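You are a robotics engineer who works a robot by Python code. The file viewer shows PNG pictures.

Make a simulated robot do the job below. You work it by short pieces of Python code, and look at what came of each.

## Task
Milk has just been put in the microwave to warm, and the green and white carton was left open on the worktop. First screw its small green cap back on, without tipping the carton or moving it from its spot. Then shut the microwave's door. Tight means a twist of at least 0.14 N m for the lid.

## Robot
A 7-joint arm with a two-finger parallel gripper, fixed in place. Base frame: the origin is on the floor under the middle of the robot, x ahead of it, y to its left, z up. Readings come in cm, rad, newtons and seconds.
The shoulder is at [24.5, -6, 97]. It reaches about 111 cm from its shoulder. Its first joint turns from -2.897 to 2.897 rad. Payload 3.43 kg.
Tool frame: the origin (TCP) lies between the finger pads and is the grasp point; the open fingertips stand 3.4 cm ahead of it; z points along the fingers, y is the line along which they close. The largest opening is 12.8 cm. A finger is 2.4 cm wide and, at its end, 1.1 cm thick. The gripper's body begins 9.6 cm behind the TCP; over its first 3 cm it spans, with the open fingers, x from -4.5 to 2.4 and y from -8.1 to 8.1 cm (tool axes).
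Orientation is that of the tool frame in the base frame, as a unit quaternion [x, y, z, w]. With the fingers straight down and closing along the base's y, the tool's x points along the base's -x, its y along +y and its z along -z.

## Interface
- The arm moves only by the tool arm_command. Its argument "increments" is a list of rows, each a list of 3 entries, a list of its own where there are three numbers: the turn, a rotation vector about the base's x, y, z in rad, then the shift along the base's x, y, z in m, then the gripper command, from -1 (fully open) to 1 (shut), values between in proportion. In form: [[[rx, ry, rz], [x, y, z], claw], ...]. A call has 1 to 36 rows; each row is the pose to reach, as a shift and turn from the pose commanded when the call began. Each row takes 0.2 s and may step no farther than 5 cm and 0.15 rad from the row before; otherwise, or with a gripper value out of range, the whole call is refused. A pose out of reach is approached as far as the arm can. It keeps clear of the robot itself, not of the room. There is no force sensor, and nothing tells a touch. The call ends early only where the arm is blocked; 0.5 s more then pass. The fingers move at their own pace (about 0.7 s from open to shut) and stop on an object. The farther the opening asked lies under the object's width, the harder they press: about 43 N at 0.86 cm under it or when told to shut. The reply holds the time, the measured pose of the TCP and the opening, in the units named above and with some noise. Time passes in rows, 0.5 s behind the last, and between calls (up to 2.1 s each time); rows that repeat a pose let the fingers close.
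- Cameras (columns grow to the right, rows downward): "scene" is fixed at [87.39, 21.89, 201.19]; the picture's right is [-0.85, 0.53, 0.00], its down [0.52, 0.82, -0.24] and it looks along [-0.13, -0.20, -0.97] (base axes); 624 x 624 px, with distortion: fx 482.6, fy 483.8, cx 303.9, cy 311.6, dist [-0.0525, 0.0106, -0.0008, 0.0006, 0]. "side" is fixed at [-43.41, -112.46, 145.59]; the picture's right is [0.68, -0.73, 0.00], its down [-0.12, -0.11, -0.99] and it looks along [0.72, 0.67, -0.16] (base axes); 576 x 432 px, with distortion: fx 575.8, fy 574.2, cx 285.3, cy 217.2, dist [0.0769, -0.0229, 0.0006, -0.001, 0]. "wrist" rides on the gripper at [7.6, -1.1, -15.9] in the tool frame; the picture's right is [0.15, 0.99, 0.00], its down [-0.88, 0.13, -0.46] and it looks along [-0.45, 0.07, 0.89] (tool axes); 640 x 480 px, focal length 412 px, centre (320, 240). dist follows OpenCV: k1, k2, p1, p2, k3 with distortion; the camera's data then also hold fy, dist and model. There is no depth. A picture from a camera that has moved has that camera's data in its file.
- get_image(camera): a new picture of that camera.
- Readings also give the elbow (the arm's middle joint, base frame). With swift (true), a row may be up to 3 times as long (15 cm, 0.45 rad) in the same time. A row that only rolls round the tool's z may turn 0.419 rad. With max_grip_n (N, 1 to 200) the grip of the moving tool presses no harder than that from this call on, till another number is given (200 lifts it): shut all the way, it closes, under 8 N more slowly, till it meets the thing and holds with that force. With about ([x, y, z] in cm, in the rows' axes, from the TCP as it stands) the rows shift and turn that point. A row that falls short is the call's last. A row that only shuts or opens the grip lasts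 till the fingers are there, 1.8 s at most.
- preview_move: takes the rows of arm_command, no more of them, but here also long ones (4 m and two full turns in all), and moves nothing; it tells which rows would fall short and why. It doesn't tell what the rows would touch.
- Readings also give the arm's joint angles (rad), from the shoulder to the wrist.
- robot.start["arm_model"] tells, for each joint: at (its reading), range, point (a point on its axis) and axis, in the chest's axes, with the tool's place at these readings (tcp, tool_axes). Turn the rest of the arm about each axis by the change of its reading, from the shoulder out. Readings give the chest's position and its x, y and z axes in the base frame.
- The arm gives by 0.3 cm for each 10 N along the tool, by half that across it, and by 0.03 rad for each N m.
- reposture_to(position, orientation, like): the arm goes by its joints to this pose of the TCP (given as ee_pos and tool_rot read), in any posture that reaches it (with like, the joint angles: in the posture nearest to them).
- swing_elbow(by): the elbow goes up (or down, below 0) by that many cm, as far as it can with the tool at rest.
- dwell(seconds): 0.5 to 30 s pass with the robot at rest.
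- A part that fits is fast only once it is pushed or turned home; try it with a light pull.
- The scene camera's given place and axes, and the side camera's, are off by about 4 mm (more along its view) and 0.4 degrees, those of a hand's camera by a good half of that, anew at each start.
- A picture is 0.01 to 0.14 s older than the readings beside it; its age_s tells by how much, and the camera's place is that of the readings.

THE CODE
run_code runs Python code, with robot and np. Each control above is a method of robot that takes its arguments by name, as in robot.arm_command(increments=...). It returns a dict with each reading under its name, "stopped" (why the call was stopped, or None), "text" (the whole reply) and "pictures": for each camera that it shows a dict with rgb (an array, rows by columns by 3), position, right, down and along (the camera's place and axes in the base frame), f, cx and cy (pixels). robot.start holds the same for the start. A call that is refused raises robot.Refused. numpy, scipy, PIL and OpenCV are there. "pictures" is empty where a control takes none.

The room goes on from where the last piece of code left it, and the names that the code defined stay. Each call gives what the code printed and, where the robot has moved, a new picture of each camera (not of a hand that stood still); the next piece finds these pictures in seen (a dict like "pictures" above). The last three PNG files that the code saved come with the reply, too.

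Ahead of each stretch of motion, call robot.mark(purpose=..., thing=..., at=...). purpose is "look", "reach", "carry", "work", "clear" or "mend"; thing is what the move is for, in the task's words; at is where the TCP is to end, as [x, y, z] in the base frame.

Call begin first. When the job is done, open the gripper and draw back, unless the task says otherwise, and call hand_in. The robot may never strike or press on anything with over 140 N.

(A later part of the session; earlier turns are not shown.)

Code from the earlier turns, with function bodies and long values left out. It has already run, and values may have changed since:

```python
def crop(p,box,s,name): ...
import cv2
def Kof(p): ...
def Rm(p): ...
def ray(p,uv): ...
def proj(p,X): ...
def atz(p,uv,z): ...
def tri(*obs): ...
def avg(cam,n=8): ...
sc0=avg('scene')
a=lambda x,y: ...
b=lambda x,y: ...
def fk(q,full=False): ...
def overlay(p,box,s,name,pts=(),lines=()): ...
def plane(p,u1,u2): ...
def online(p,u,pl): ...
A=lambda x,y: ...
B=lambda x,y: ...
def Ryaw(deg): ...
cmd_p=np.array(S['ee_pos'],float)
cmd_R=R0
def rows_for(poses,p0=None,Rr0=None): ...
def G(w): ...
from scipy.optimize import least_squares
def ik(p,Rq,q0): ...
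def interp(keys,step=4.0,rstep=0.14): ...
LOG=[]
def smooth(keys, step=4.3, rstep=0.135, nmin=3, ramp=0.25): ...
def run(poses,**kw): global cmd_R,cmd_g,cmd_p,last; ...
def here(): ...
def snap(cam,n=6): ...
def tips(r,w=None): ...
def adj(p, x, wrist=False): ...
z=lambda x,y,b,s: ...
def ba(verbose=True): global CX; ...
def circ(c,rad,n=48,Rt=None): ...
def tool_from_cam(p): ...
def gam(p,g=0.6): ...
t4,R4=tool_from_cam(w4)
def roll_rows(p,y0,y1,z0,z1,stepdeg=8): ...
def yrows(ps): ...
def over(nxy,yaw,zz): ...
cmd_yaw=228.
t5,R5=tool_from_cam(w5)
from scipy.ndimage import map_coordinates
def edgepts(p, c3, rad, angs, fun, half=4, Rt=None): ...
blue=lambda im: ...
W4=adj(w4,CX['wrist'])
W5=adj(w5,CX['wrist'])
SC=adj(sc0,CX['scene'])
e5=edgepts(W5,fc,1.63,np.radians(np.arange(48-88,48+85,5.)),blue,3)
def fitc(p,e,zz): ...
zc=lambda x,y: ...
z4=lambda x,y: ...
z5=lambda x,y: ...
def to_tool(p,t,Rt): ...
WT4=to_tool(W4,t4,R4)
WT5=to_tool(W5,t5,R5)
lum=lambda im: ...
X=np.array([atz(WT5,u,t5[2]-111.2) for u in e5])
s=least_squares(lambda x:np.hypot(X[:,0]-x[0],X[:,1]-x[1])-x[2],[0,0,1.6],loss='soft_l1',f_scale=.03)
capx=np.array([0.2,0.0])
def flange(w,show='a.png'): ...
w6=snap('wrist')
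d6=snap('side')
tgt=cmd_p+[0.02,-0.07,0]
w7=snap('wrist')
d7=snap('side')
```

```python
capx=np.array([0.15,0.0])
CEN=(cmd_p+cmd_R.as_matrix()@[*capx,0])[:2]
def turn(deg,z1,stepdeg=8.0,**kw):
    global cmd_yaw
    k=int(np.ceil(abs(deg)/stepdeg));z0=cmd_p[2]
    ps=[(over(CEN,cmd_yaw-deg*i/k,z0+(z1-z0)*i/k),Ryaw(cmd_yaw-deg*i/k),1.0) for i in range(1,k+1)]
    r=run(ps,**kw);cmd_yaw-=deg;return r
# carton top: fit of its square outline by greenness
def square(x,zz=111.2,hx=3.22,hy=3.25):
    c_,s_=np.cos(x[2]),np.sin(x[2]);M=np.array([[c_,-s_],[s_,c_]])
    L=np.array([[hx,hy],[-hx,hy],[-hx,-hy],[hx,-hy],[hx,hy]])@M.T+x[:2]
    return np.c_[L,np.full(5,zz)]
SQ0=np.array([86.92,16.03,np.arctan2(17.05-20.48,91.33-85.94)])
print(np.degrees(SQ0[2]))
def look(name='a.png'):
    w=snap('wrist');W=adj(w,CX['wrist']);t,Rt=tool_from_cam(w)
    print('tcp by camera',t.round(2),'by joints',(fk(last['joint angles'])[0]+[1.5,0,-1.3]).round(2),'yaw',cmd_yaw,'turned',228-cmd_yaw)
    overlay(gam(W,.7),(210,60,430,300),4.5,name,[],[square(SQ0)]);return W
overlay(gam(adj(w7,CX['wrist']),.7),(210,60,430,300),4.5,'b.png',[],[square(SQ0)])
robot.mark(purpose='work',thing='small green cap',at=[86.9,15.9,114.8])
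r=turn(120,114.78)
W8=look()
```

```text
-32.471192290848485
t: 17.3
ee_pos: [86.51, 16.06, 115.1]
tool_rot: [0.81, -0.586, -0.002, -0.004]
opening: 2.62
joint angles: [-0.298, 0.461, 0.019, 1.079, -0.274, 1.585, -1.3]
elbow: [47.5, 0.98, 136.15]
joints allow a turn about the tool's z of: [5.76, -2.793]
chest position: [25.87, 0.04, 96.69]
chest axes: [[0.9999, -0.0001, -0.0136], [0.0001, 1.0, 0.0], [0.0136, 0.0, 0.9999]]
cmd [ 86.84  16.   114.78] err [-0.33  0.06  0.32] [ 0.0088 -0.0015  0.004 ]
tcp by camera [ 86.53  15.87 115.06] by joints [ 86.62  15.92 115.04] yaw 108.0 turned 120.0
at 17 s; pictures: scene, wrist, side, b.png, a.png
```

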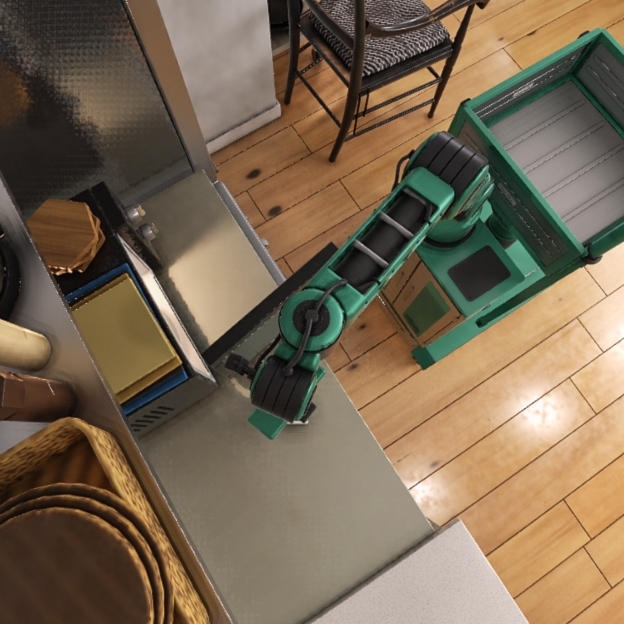

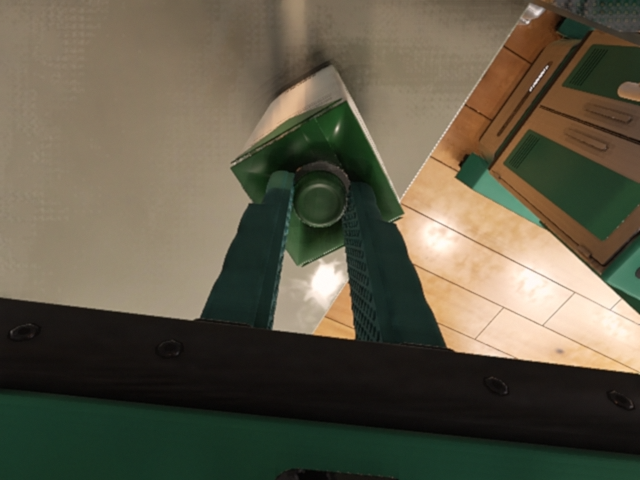

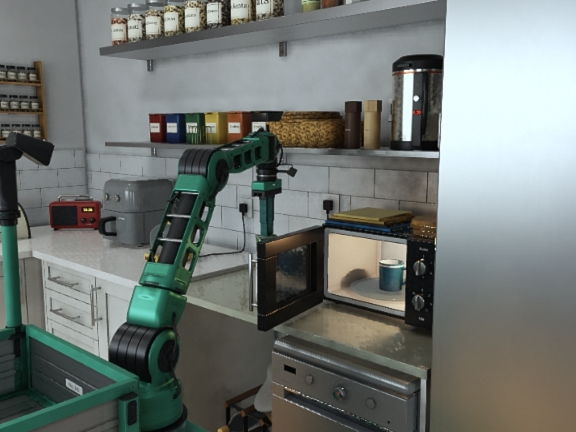

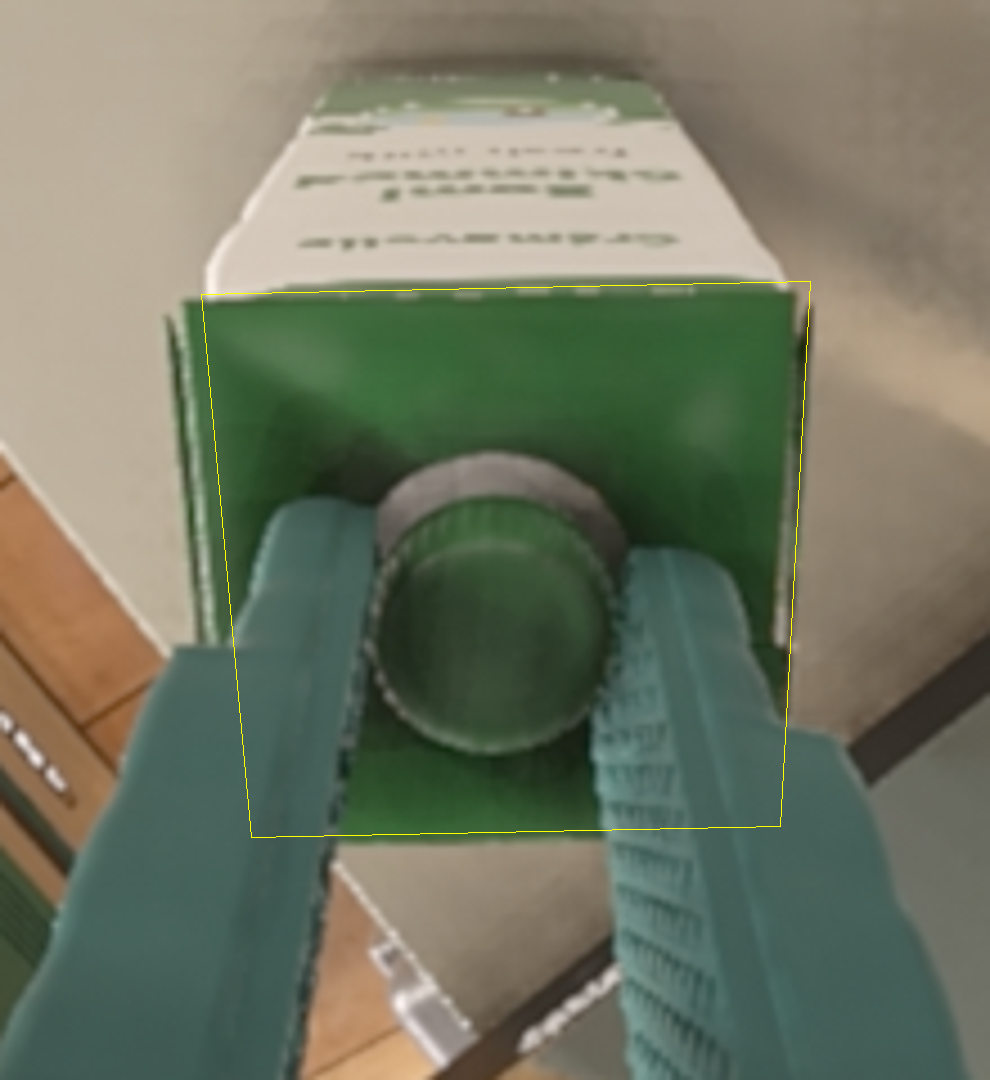

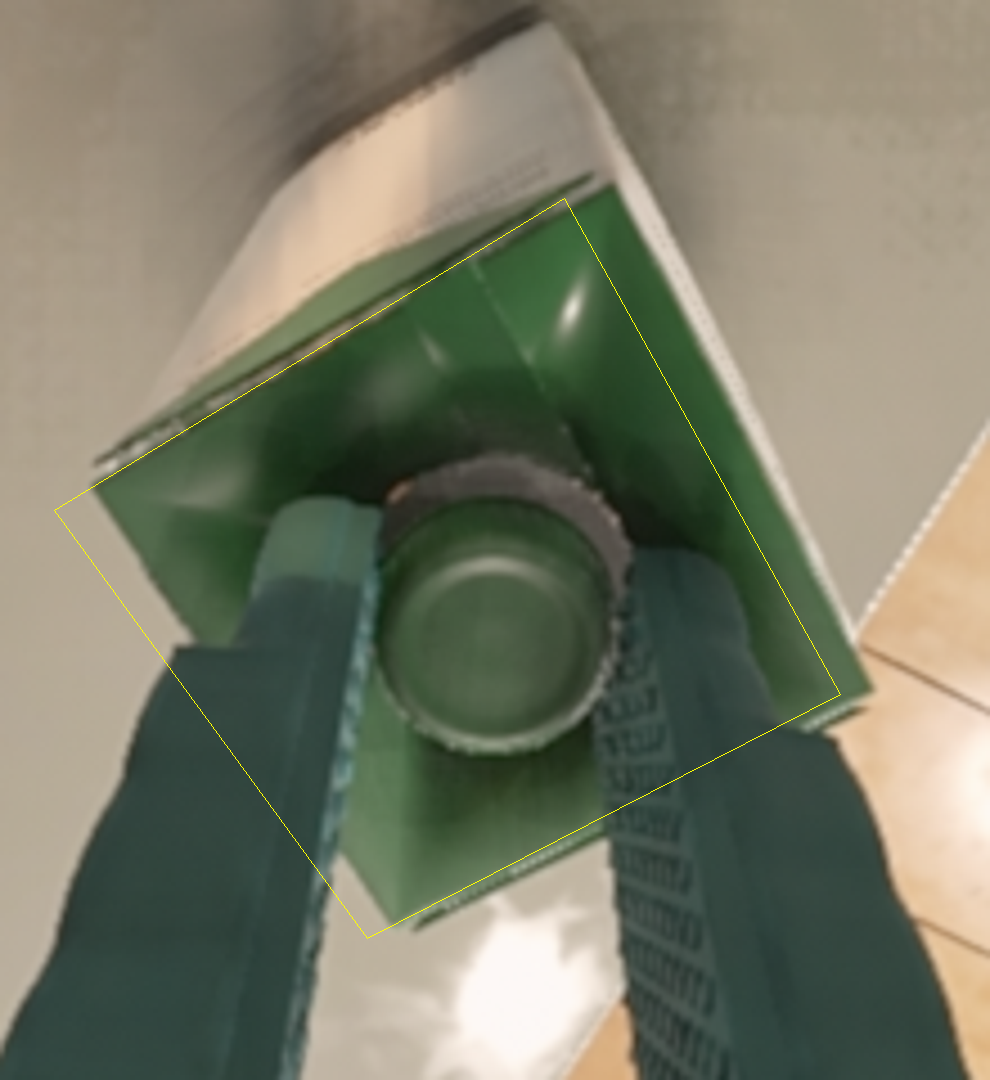

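```python
zl=lambda x,y:z(x,y,(210,60),4.5)
def corners(W,pts,zz=111.2):
    X=np.array([atz(W,zl(*u),zz)[:2] for u in pts]);print(X.round(2).tolist());return X
def pose_from(X):
    # X: corners; match with the model square
    M=square(np.r_[0,0,SQ0[2]])[:4,:2]
    idx=[np.argmin(np.linalg.norm(M+SQ0[:2]-x,axis=1)) for x in X]
    def f(x): return (square(x)[idx,:2]-X).ravel()
    s=least_squares(f,SQ0);print('centre',s.x[:2].round(2),'turn deg',np.degrees(s.x[2]-SQ0[2]).round(1),'res',np.abs(s.fun).max().round(2));return s.x
W7=adj(w7,CX['wrist'])
pose_from(corners(W7,[(185,302),(795,293)]))
pose_from(corners(W8,[(92,488),(612,186),(875,690),(398,928)]))
print('scene start');pose_from(np.array([atz(SC,z(*u,(262,377),17),111.2)[:2] for u in[(172,145),(775,145),(765,755),(168,755)]]))
print('W5');pose_from(np.array([atz(W5,z5(*u),111.2)[:2] for u in[(208,290),(806,280)]]))
print('base now',atz(W8,zl(548,20),89),atz(W8,zl(280,185),89))
print('base before',atz(W7,zl(650,78),89),atz(W7,zl(330,82),89),atz(W4,z4(352,90),89))
d8=snap('side');s8=snap('scene')
overlay(gam(d8,.7),(245,210,295,250),22,'a.png')
overlay(gam(s8,.7),(262,385,330,445),15,'b.png');overlay(gam(sc0,.7),(262,385,330,445),15,'c.png')
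```

```text
[[85.76, 20.54], [91.19, 17.03]]
centre [86.71 16.05] turn deg -0.4 res 0.01
[[91.1, 16.62], [87.52, 11.23], [82.13, 14.78], [85.68, 20.2]]
centre [86.61 15.71] turn deg -0.9 res 0.03
scene start
centre [86.91 15.98] turn deg 0.3 res 0.06
W5
centre [86.87 16.03] turn deg -0.4 res 0.01
base now [87.60886651 11.47078997 89.        ] [91.26566683 17.02069686 89.        ]
base before [91.29498833 16.89946613 89.        ] [85.59168747 20.60471572 89.        ] [91.15547723 16.93755403 89.        ]
at 17 s; pictures: a.png, b.png, c.png
```

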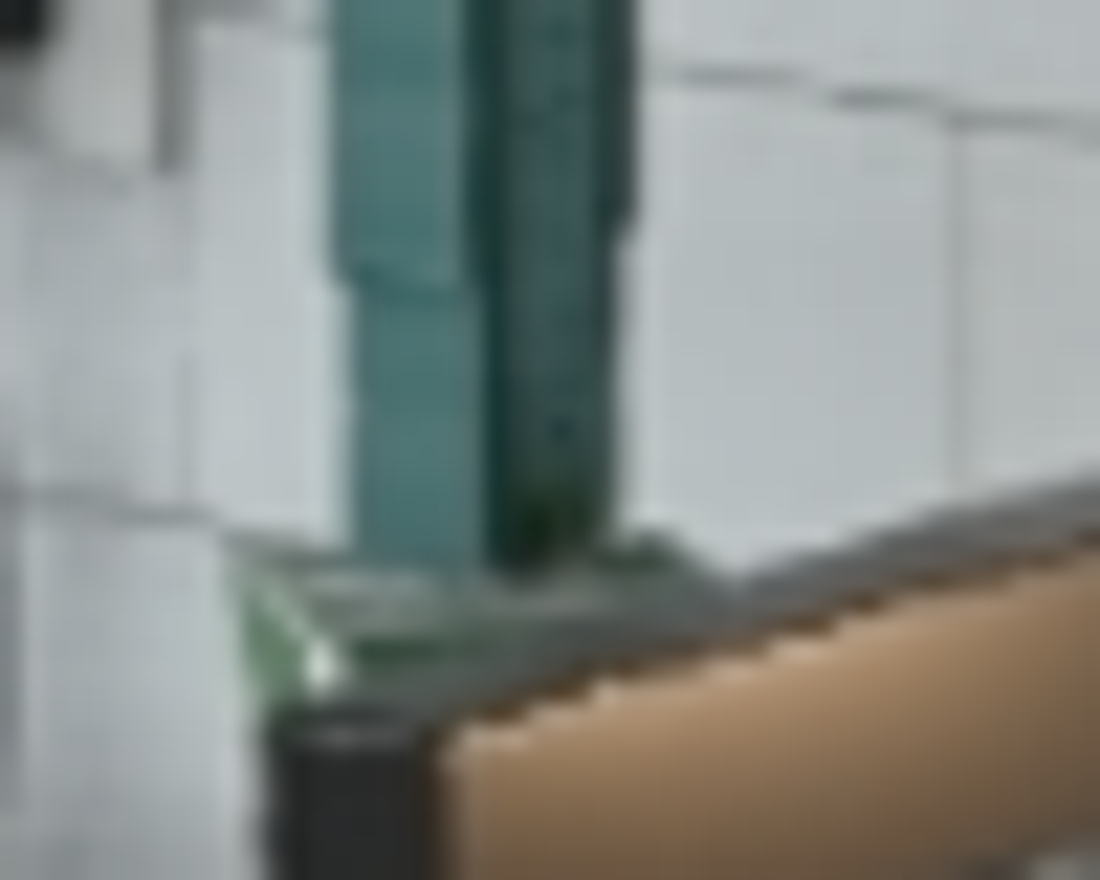

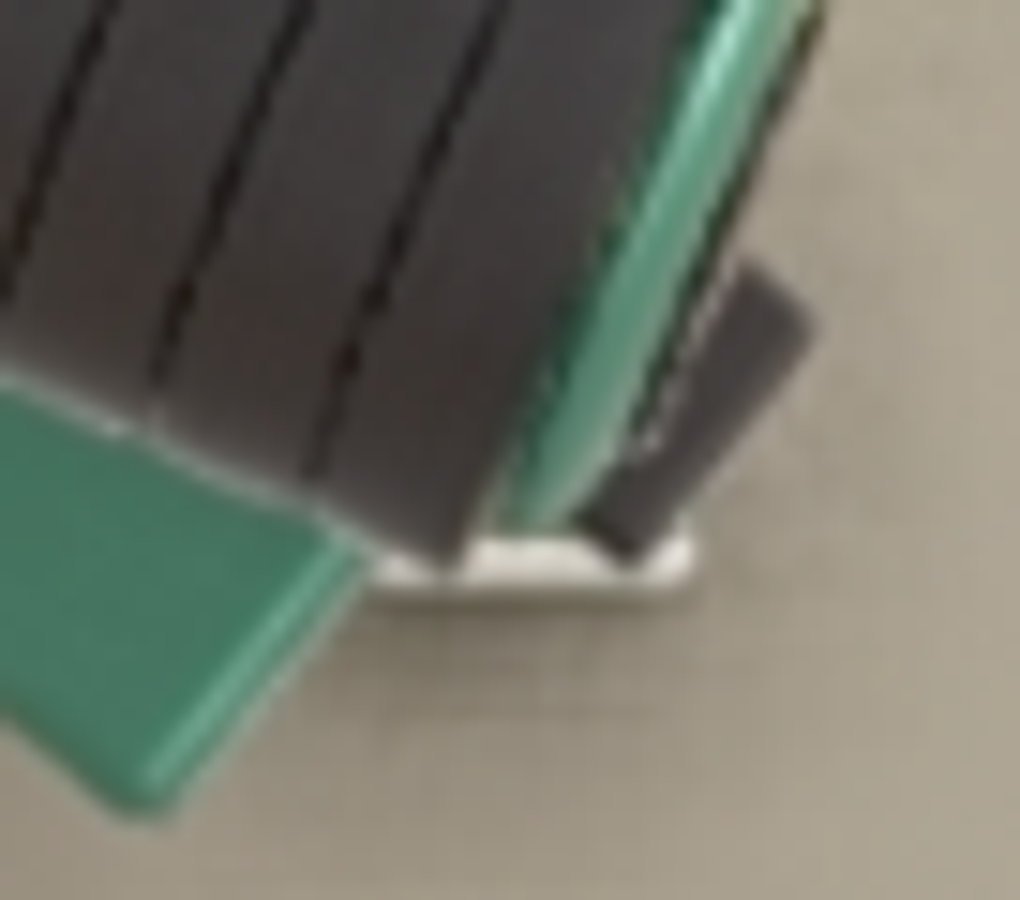

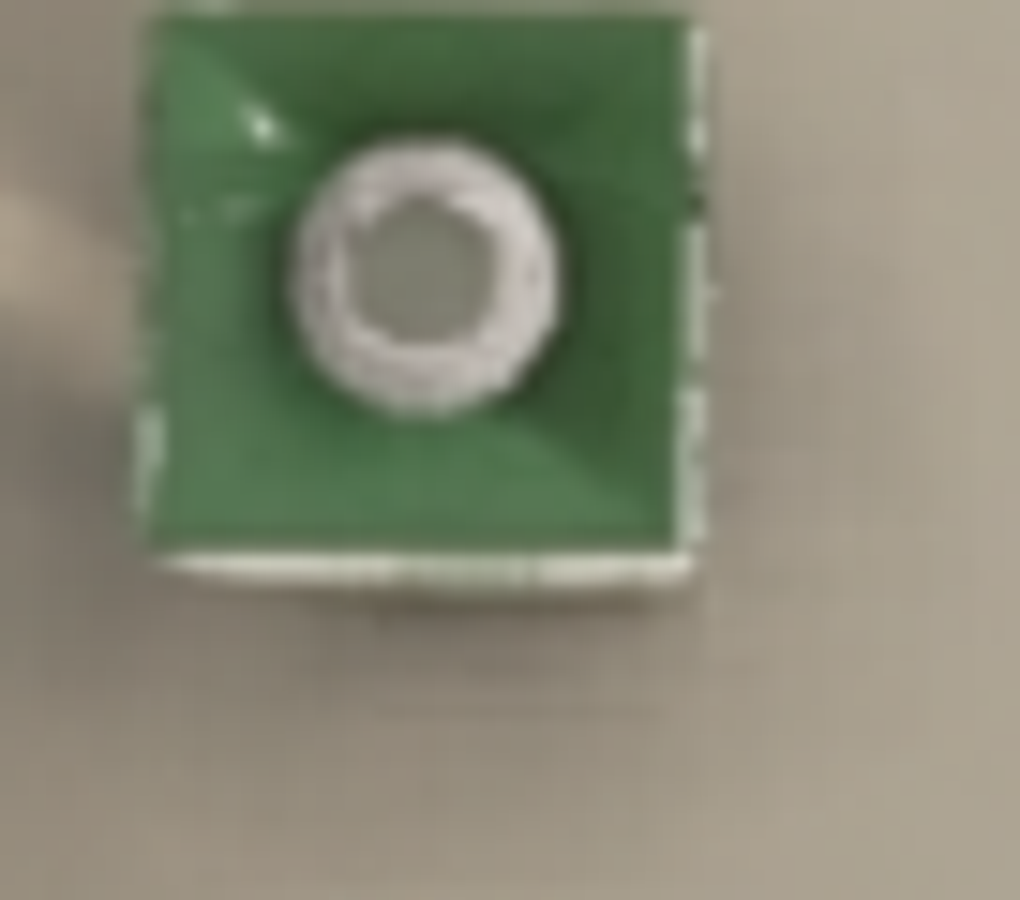

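```python
def turn(deg,z1,dc=(0,0),stepdeg=8.0,**kw):
    global cmd_yaw,CEN
    k=int(np.ceil(abs(deg)/stepdeg));z0=cmd_p[2];dc=np.array(dc,float)
    ps=[(over(CEN+dc*min(1,i/min(k,3)),cmd_yaw-deg*i/k,z0+(z1-z0)*i/k),Ryaw(cmd_yaw-deg*i/k),1.0) for i in range(1,k+1)]
    r=run(ps,**kw);cmd_yaw-=deg;CEN=CEN+dc;return r
SQ0=np.array([86.87,16.02,SQ0[2]-np.radians(0.3)])
r=turn(112,114.66,dc=(0.16,0.16))
W9=look()
```

```text
t: 20.4
ee_pos: [87.05, 15.99, 114.93]
tool_rot: [0.035, 0.999, 0.004, 0.002]
opening: 2.62
joint angles: [-0.475, 0.524, -0.079, 0.986, 0.716, 1.632, -0.237]
elbow: [48.01, 5.55, 134.56]
joints allow a turn about the tool's z of: [3.84, -4.712]
chest position: [25.87, 0.04, 96.69]
chest axes: [[0.9999, 0.0, -0.0136], [0.0, 1.0, 0.0], [0.0136, 0.0, 0.9999]]
cmd [ 87.2   16.01 114.66] err [-0.15 -0.02  0.27] [ 0.0079 -0.0043 -0.0002]
tcp by camera [ 86.99  15.95 115.02] by joints [ 87.03  16.01 114.79] yaw -4.0 turned 232.0
at 20 s; pictures: scene, wrist, side, a.png
```

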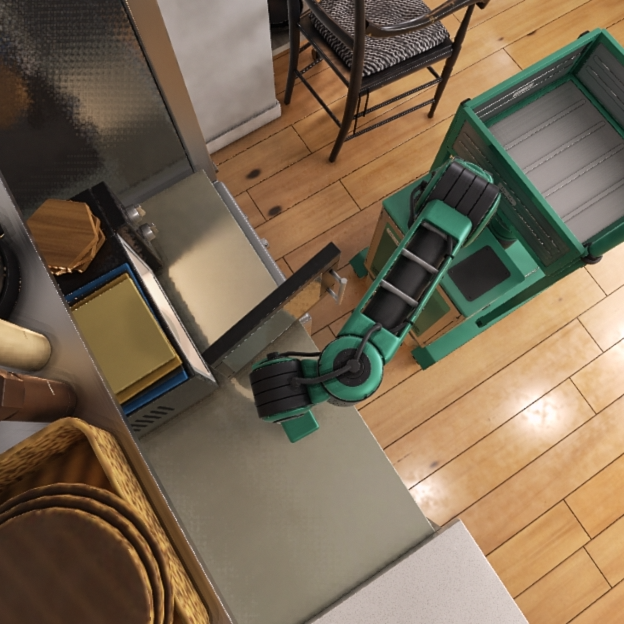

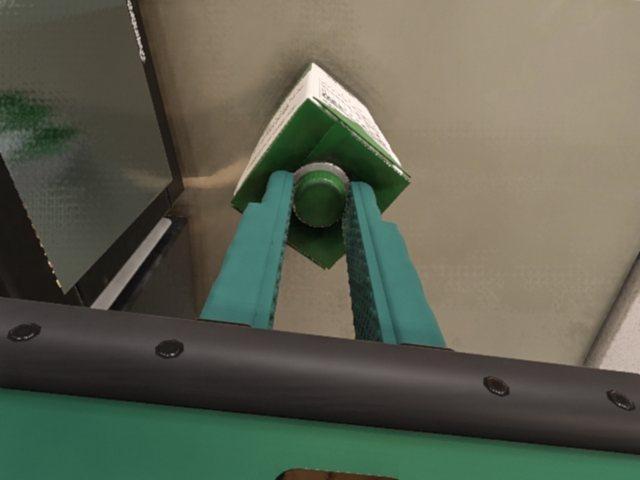

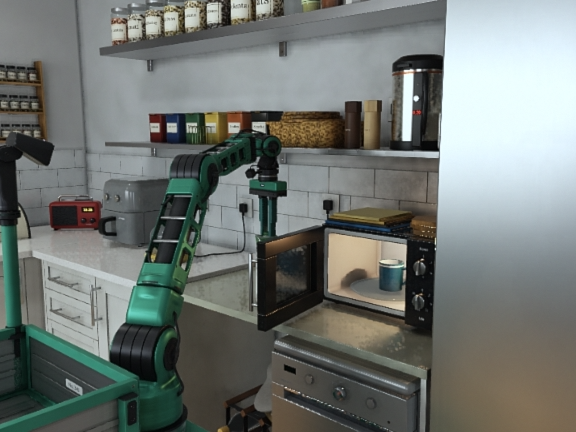

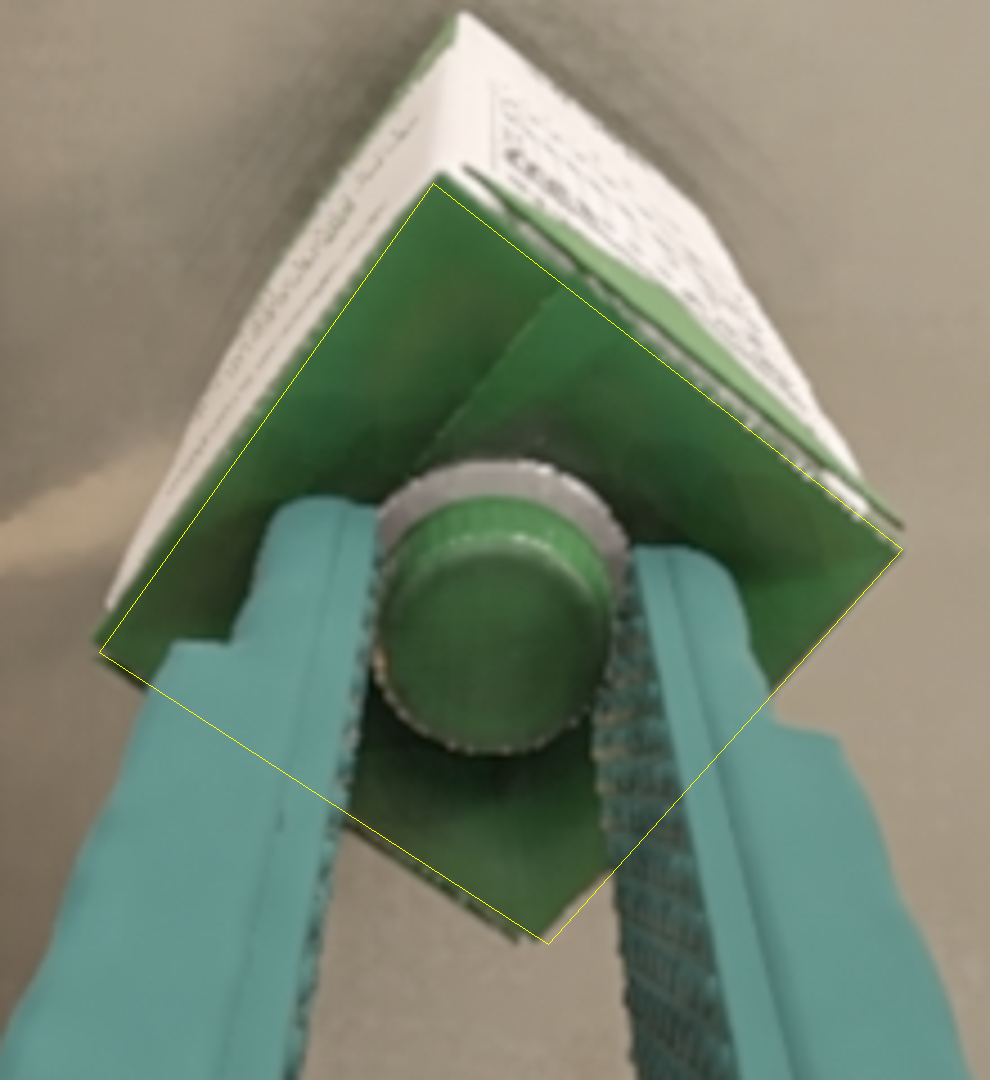

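```python
fm=np.zeros((480,640),np.uint8)
cv2.fillPoly(fm,[np.array([[266,168],[297,168],[297,230],[276,335],[195,325],[243,200],[260,199]]),np.array([[346,177],[376,179],[386,216],[401,220],[452,352],[350,345],[340,225]])],1)
cv2.circle(fm,(320,196),38,1,-1)
def carton_pose(W,x0,show=None):
    im=np.asarray(W['rgb'],float); gr=(im[...,1]-np.maximum(im[...,0],im[...,2]))/(im.sum(-1)/3+12)
    gr=cv2.GaussianBlur(gr,(0,0),0.6)
    g=np.arange(-5.2,5.21,.08);XX,YY=np.meshgrid(g,g)
    uv=proj(W,np.c_[XX.ravel()+x0[0],YY.ravel()+x0[1],np.full(XX.size,111.2)])
    V=(map_coordinates(gr,[uv[:,1],uv[:,0]],order=1)>0.12).astype(float);ok=map_coordinates(fm,[uv[:,1],uv[:,0]],order=0)==0
    Xg,Yg,V=XX.ravel()[ok],YY.ravel()[ok],V[ok]
    def f(x):
        c_,s_=np.cos(x[2]),np.sin(x[2]);u=(Xg-x[0])*c_+(Yg-x[1])*s_;v=-(Xg-x[0])*s_+(Yg-x[1])*c_
        d=np.maximum(np.abs(u)-3.27,np.abs(v)-3.25);return 1/(1+np.exp(np.clip(d/.07,-30,30)))-V
    best=min(((np.sum(f([0,0,x0[2]+a_])**2),a_) for a_ in np.radians(np.arange(-36,37,2.))))
    s=least_squares(f,[0,0,x0[2]+best[1]]);x=s.x+[x0[0],x0[1],0]
    if show: overlay(gam(W,.7),(210,60,430,300),4.5,show,[],[square(x)])
    print('carton centre',x[:2].round(2),'turn deg',np.degrees(x[2]-SQ0[2]).round(1),'cost',round(s.cost));return x
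for W in (W5,W7,W8,W9): carton_pose(W,SQ0)
```

```text
carton centre [86.9 16.1] turn deg 0.4 cost 190
carton centre [86.72 16.12] turn deg 0.5 cost 66
carton centre [86.63 15.67] turn deg -0.2 cost 96
carton centre [86.74 15.97] turn deg -1.8 cost 130
at 20 s; pictures: none, as the robot has not moved
```

```python
cp=carton_pose(W9,SQ0)
def stroke(deg,z1,dc=(0,0),**kw):
    global cp,WL
    r=turn(deg,z1,dc,**kw);WL=look();prev=cp;cp=carton_pose(WL,cp,'b.png');return np.degrees(cp[2]-prev[2])
d=stroke(32,114.4,dc=(0.05,0.03))
if d>-3:
    d=stroke(24,114.35)
```

```text
carton centre [86.74 15.97] turn deg -1.8 cost 130
t: 21.6
ee_pos: [87.1, 16.01, 114.91]
tool_rot: [0.308, 0.951, 0.003, 0.003]
opening: 2.62
joint angles: [-0.539, 0.572, -0.18, 0.916, 0.927, 1.688, 0.091]
elbow: [49.02, 7.68, 133.09]
joints allow a turn about the tool's z of: [3.316, -5.236]
chest position: [25.86, 0.03, 96.69]
chest axes: [[0.9999, 0.0, -0.0135], [0.0, 1.0, 0.0], [0.0135, -0.0001, 0.9999]]
cmd [ 87.22  15.96 114.4 ] err [-0.12  0.05  0.51] [ 0.0039 -0.0076  0.0019]
tcp by camera [ 87.08  16.01 114.92] by joints [ 87.11  15.98 114.87] yaw -36.0 turned 264.0
carton centre [86.72 16.23] turn deg -11.2 cost 160
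at 22 s; pictures: scene, wrist, side, a.png, b.png
```

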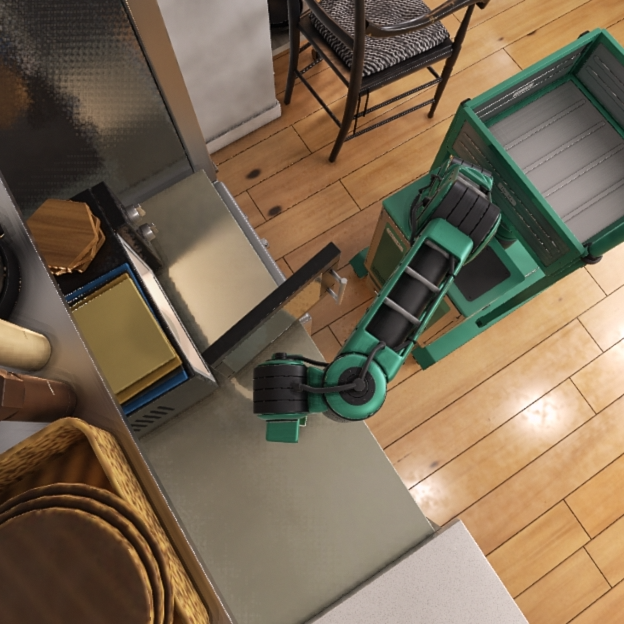

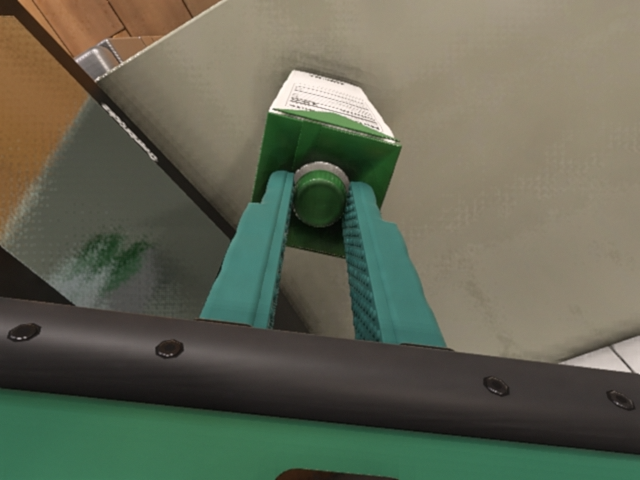

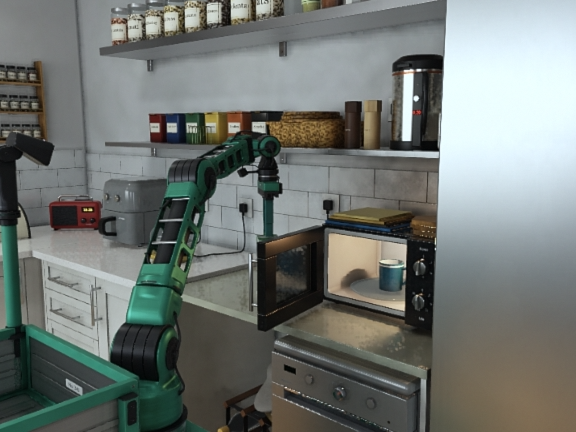

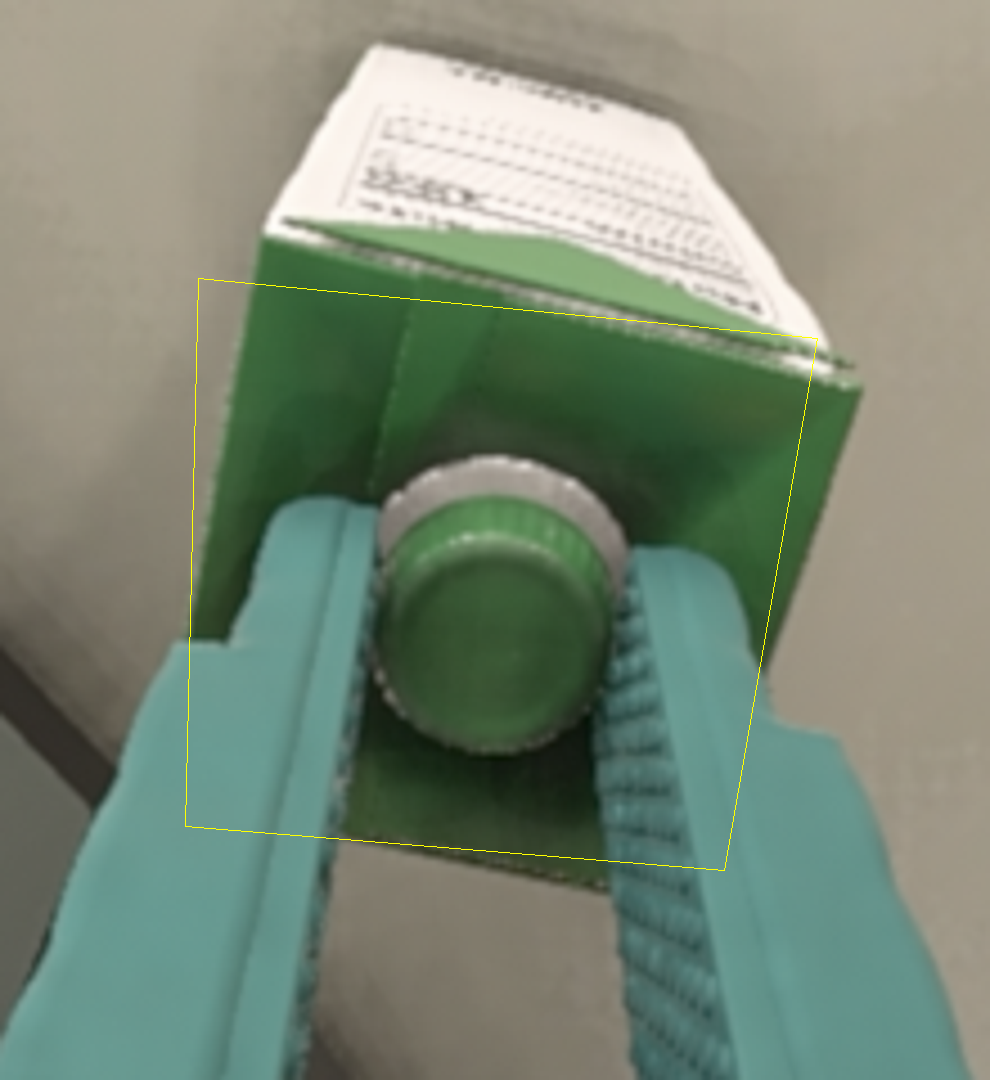

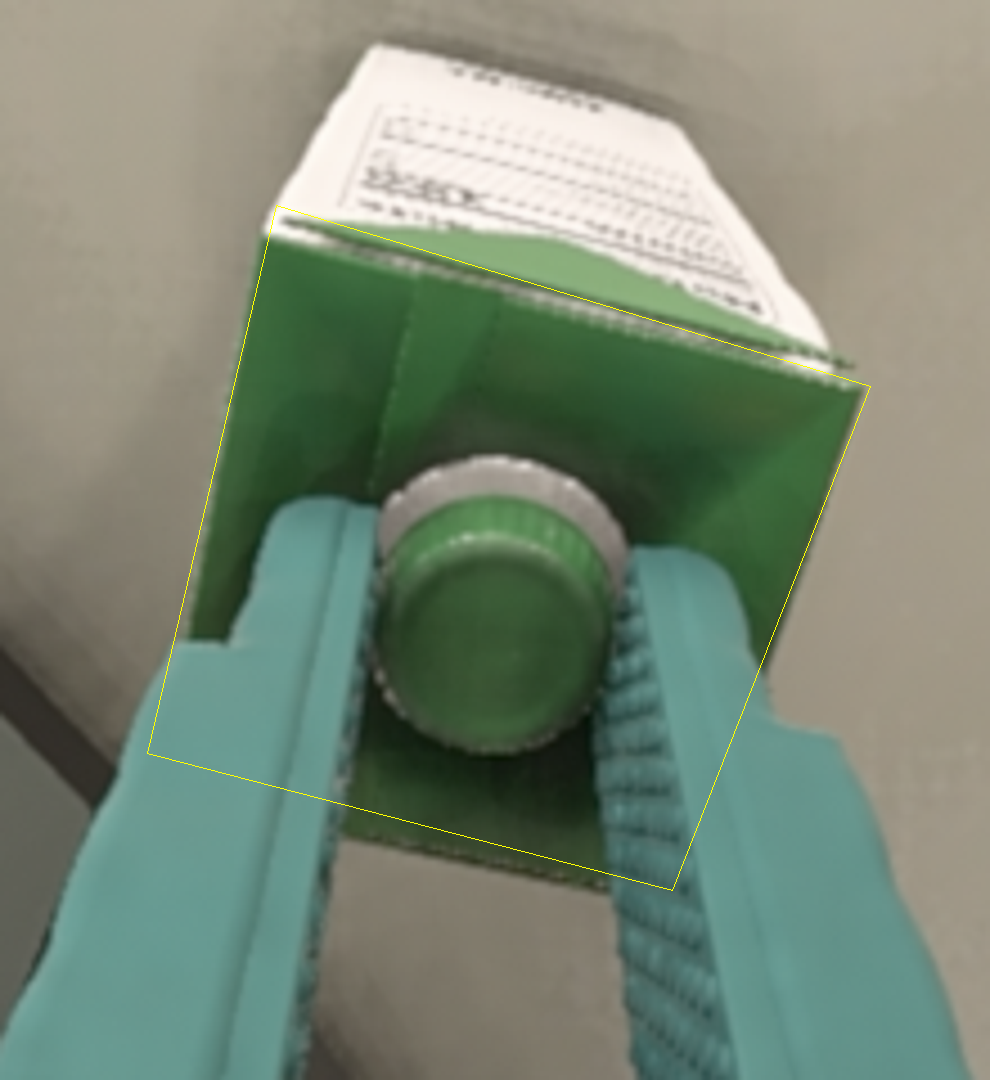

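```python
W10=WL
x=pose_from(corners(W10,[(265,235),(862,388)]))
B=np.array([atz(W10,zl(*u),89)[:2] for u in[(372,43),(682,125)]]);print(B.round(2));pose_from(B)
x=pose_from(corners(W9,[(93,640),(440,172),(900,548),(537,940)]))
B=np.array([atz(W9,zl(*u),89)[:2] for u in[(460,10),(705,212)]]);print(B.round(2));pose_from(B)
B=np.array([atz(W8,zl(*u),89)[:2] for u in[(548,20),(280,185)]]);pose_from(B)
B=np.array([atz(W7,zl(*u),89)[:2] for u in[(650,78),(330,82)]]);pose_from(B)
for W,yw in((W7,228),(W8,108),(W9,-4),(W10,-36)):
    print((tool_from_cam(adj(W,-CX['wrist']))[1]*Ryaw(yw).inv()).as_rotvec().round(4))
overlay(gam(W9,.7),(285,155,360,235),12,'a.png');overlay(gam(W10,.7),(285,155,360,235),12,'b.png')
d10=snap('side');overlay(gam(d10,.7),(245,210,295,250),22,'c.png')
```

```text
[[82.34, 15.86], [86.63, 20.71]]
centre [86.9  16.16] turn deg -8.7 res 0.01
[[82.35 15.81]
 [86.8  20.9 ]]
centre [87.   16.24] turn deg -8.4 res 0.1
[[87.68, 11.47], [82.29, 15.09], [85.91, 20.47], [91.29, 16.86]]
centre [86.79 15.97] turn deg -1.1 res 0.02
[[82.28 15.09]
 [85.91 20.7 ]]
centre [86.8  16.15] turn deg -0.2 res 0.08
centre [86.75 16.02] turn deg -0.6 res 0.06
centre [86.67 16.03] turn deg -0.2 res 0.15
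[-0.0021 -0.0019 -0.0021]
[0.0085 0.0002 0.0066]
[ 0.0088 -0.0011 -0.0005]
[ 0.0064 -0.0062  0.0055]
at 22 s; pictures: a.png, b.png, c.png
```

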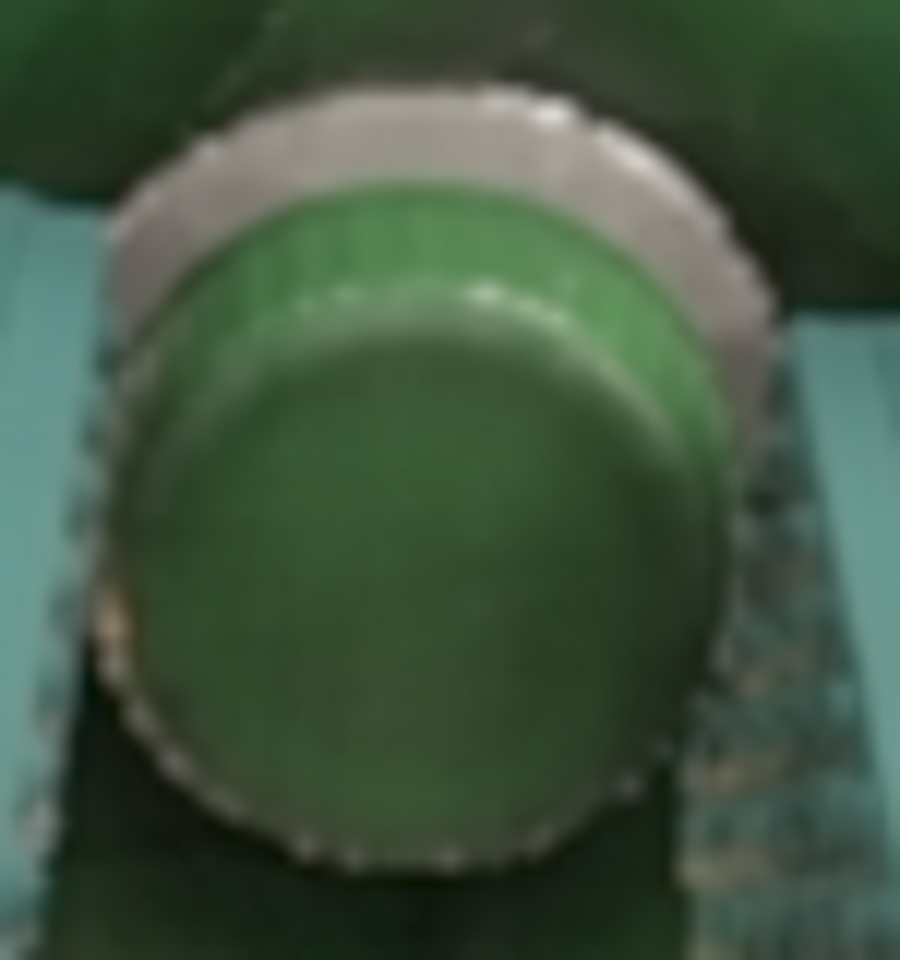

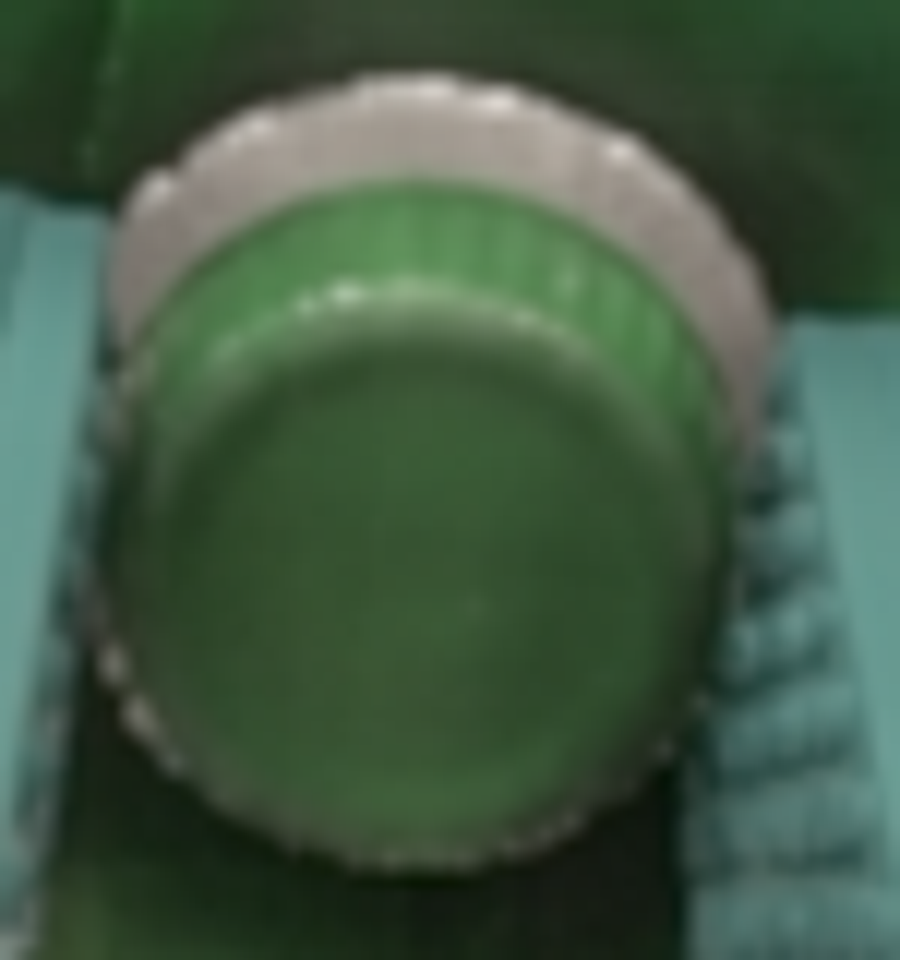

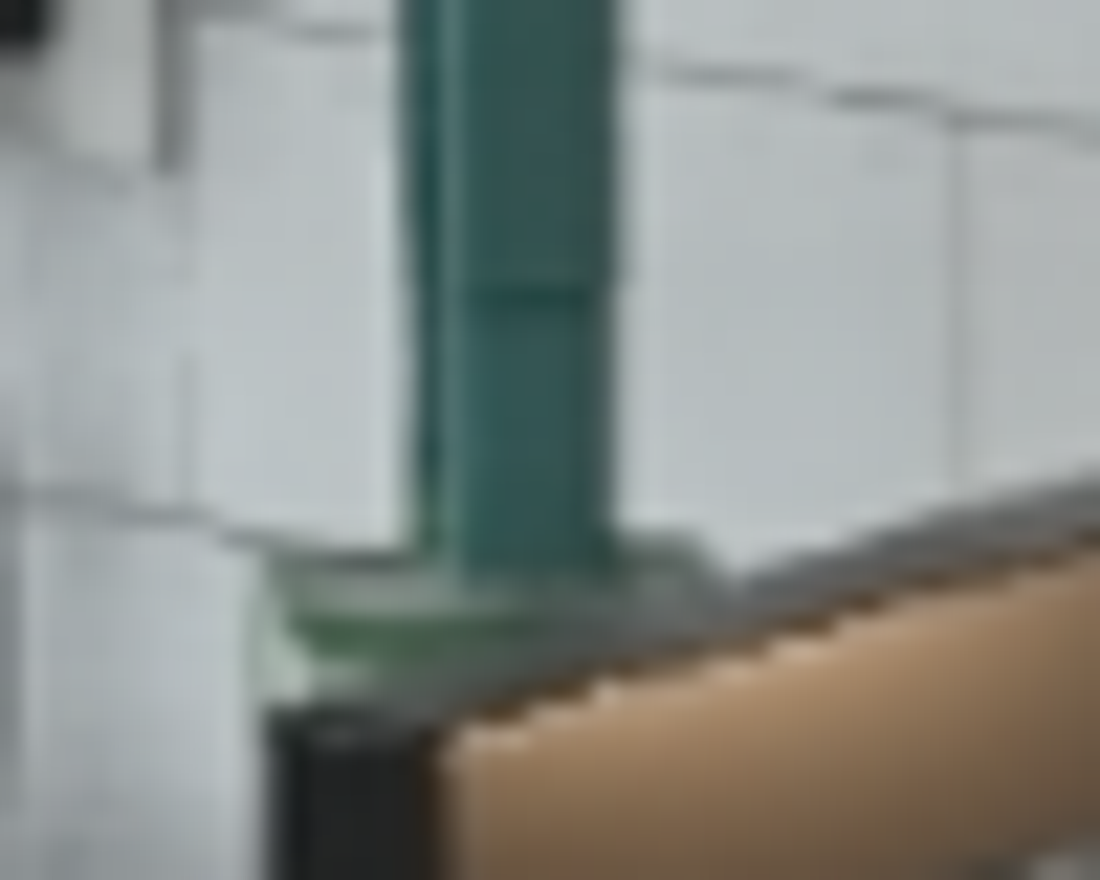

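```python
zz=114.05
ps=[(over(CEN,cmd_yaw,114.2),Ryaw(cmd_yaw),1.0),(over(CEN,cmd_yaw,zz),Ryaw(cmd_yaw),1.0)]+[(over(CEN,cmd_yaw-a_,zz),Ryaw(cmd_yaw-a_),1.0) for a_ in (1,4,7)]
r=run(ps,max_grip_n=40);cmd_yaw-=7
W11=look();cp=carton_pose(W11,cp)
overlay(gam(W11,.7),(285,155,360,235),12,'b.png')
print((tool_from_cam(adj(W11,-CX['wrist']))[1]*cmd_R.inv()).as_rotvec().round(4))
```

```text
t: 23.1
ee_pos: [87.06, 15.73, 114.88]
tool_rot: [0.366, 0.931, 0.002, 0.004]
opening: 2.58
joint angles: [-0.564, 0.588, -0.225, 0.897, 1.0, 1.709, 0.131]
elbow: [49.37, 8.59, 132.81]
joints allow a turn about the tool's z of: [3.142, -5.411]
chest position: [25.84, 0.02, 96.7]
chest axes: [[0.9999, 0.0, -0.0133], [0.0, 1.0, 0.0001], [0.0133, -0.0001, 0.9999]]
cmd [ 87.21  15.95 114.05] err [-0.15 -0.22  0.83] [ 0.0008 -0.0089  0.0014]
tcp by camera [ 87.    15.95 114.87] by joints [ 87.02  15.91 114.86] yaw -43.0 turned 271.0
carton centre [86.66 16.23] turn deg -14.3 cost 171
[ 0.0018 -0.0114  0.0039]
at 23 s; pictures: scene, wrist, side, a.png, b.png
```

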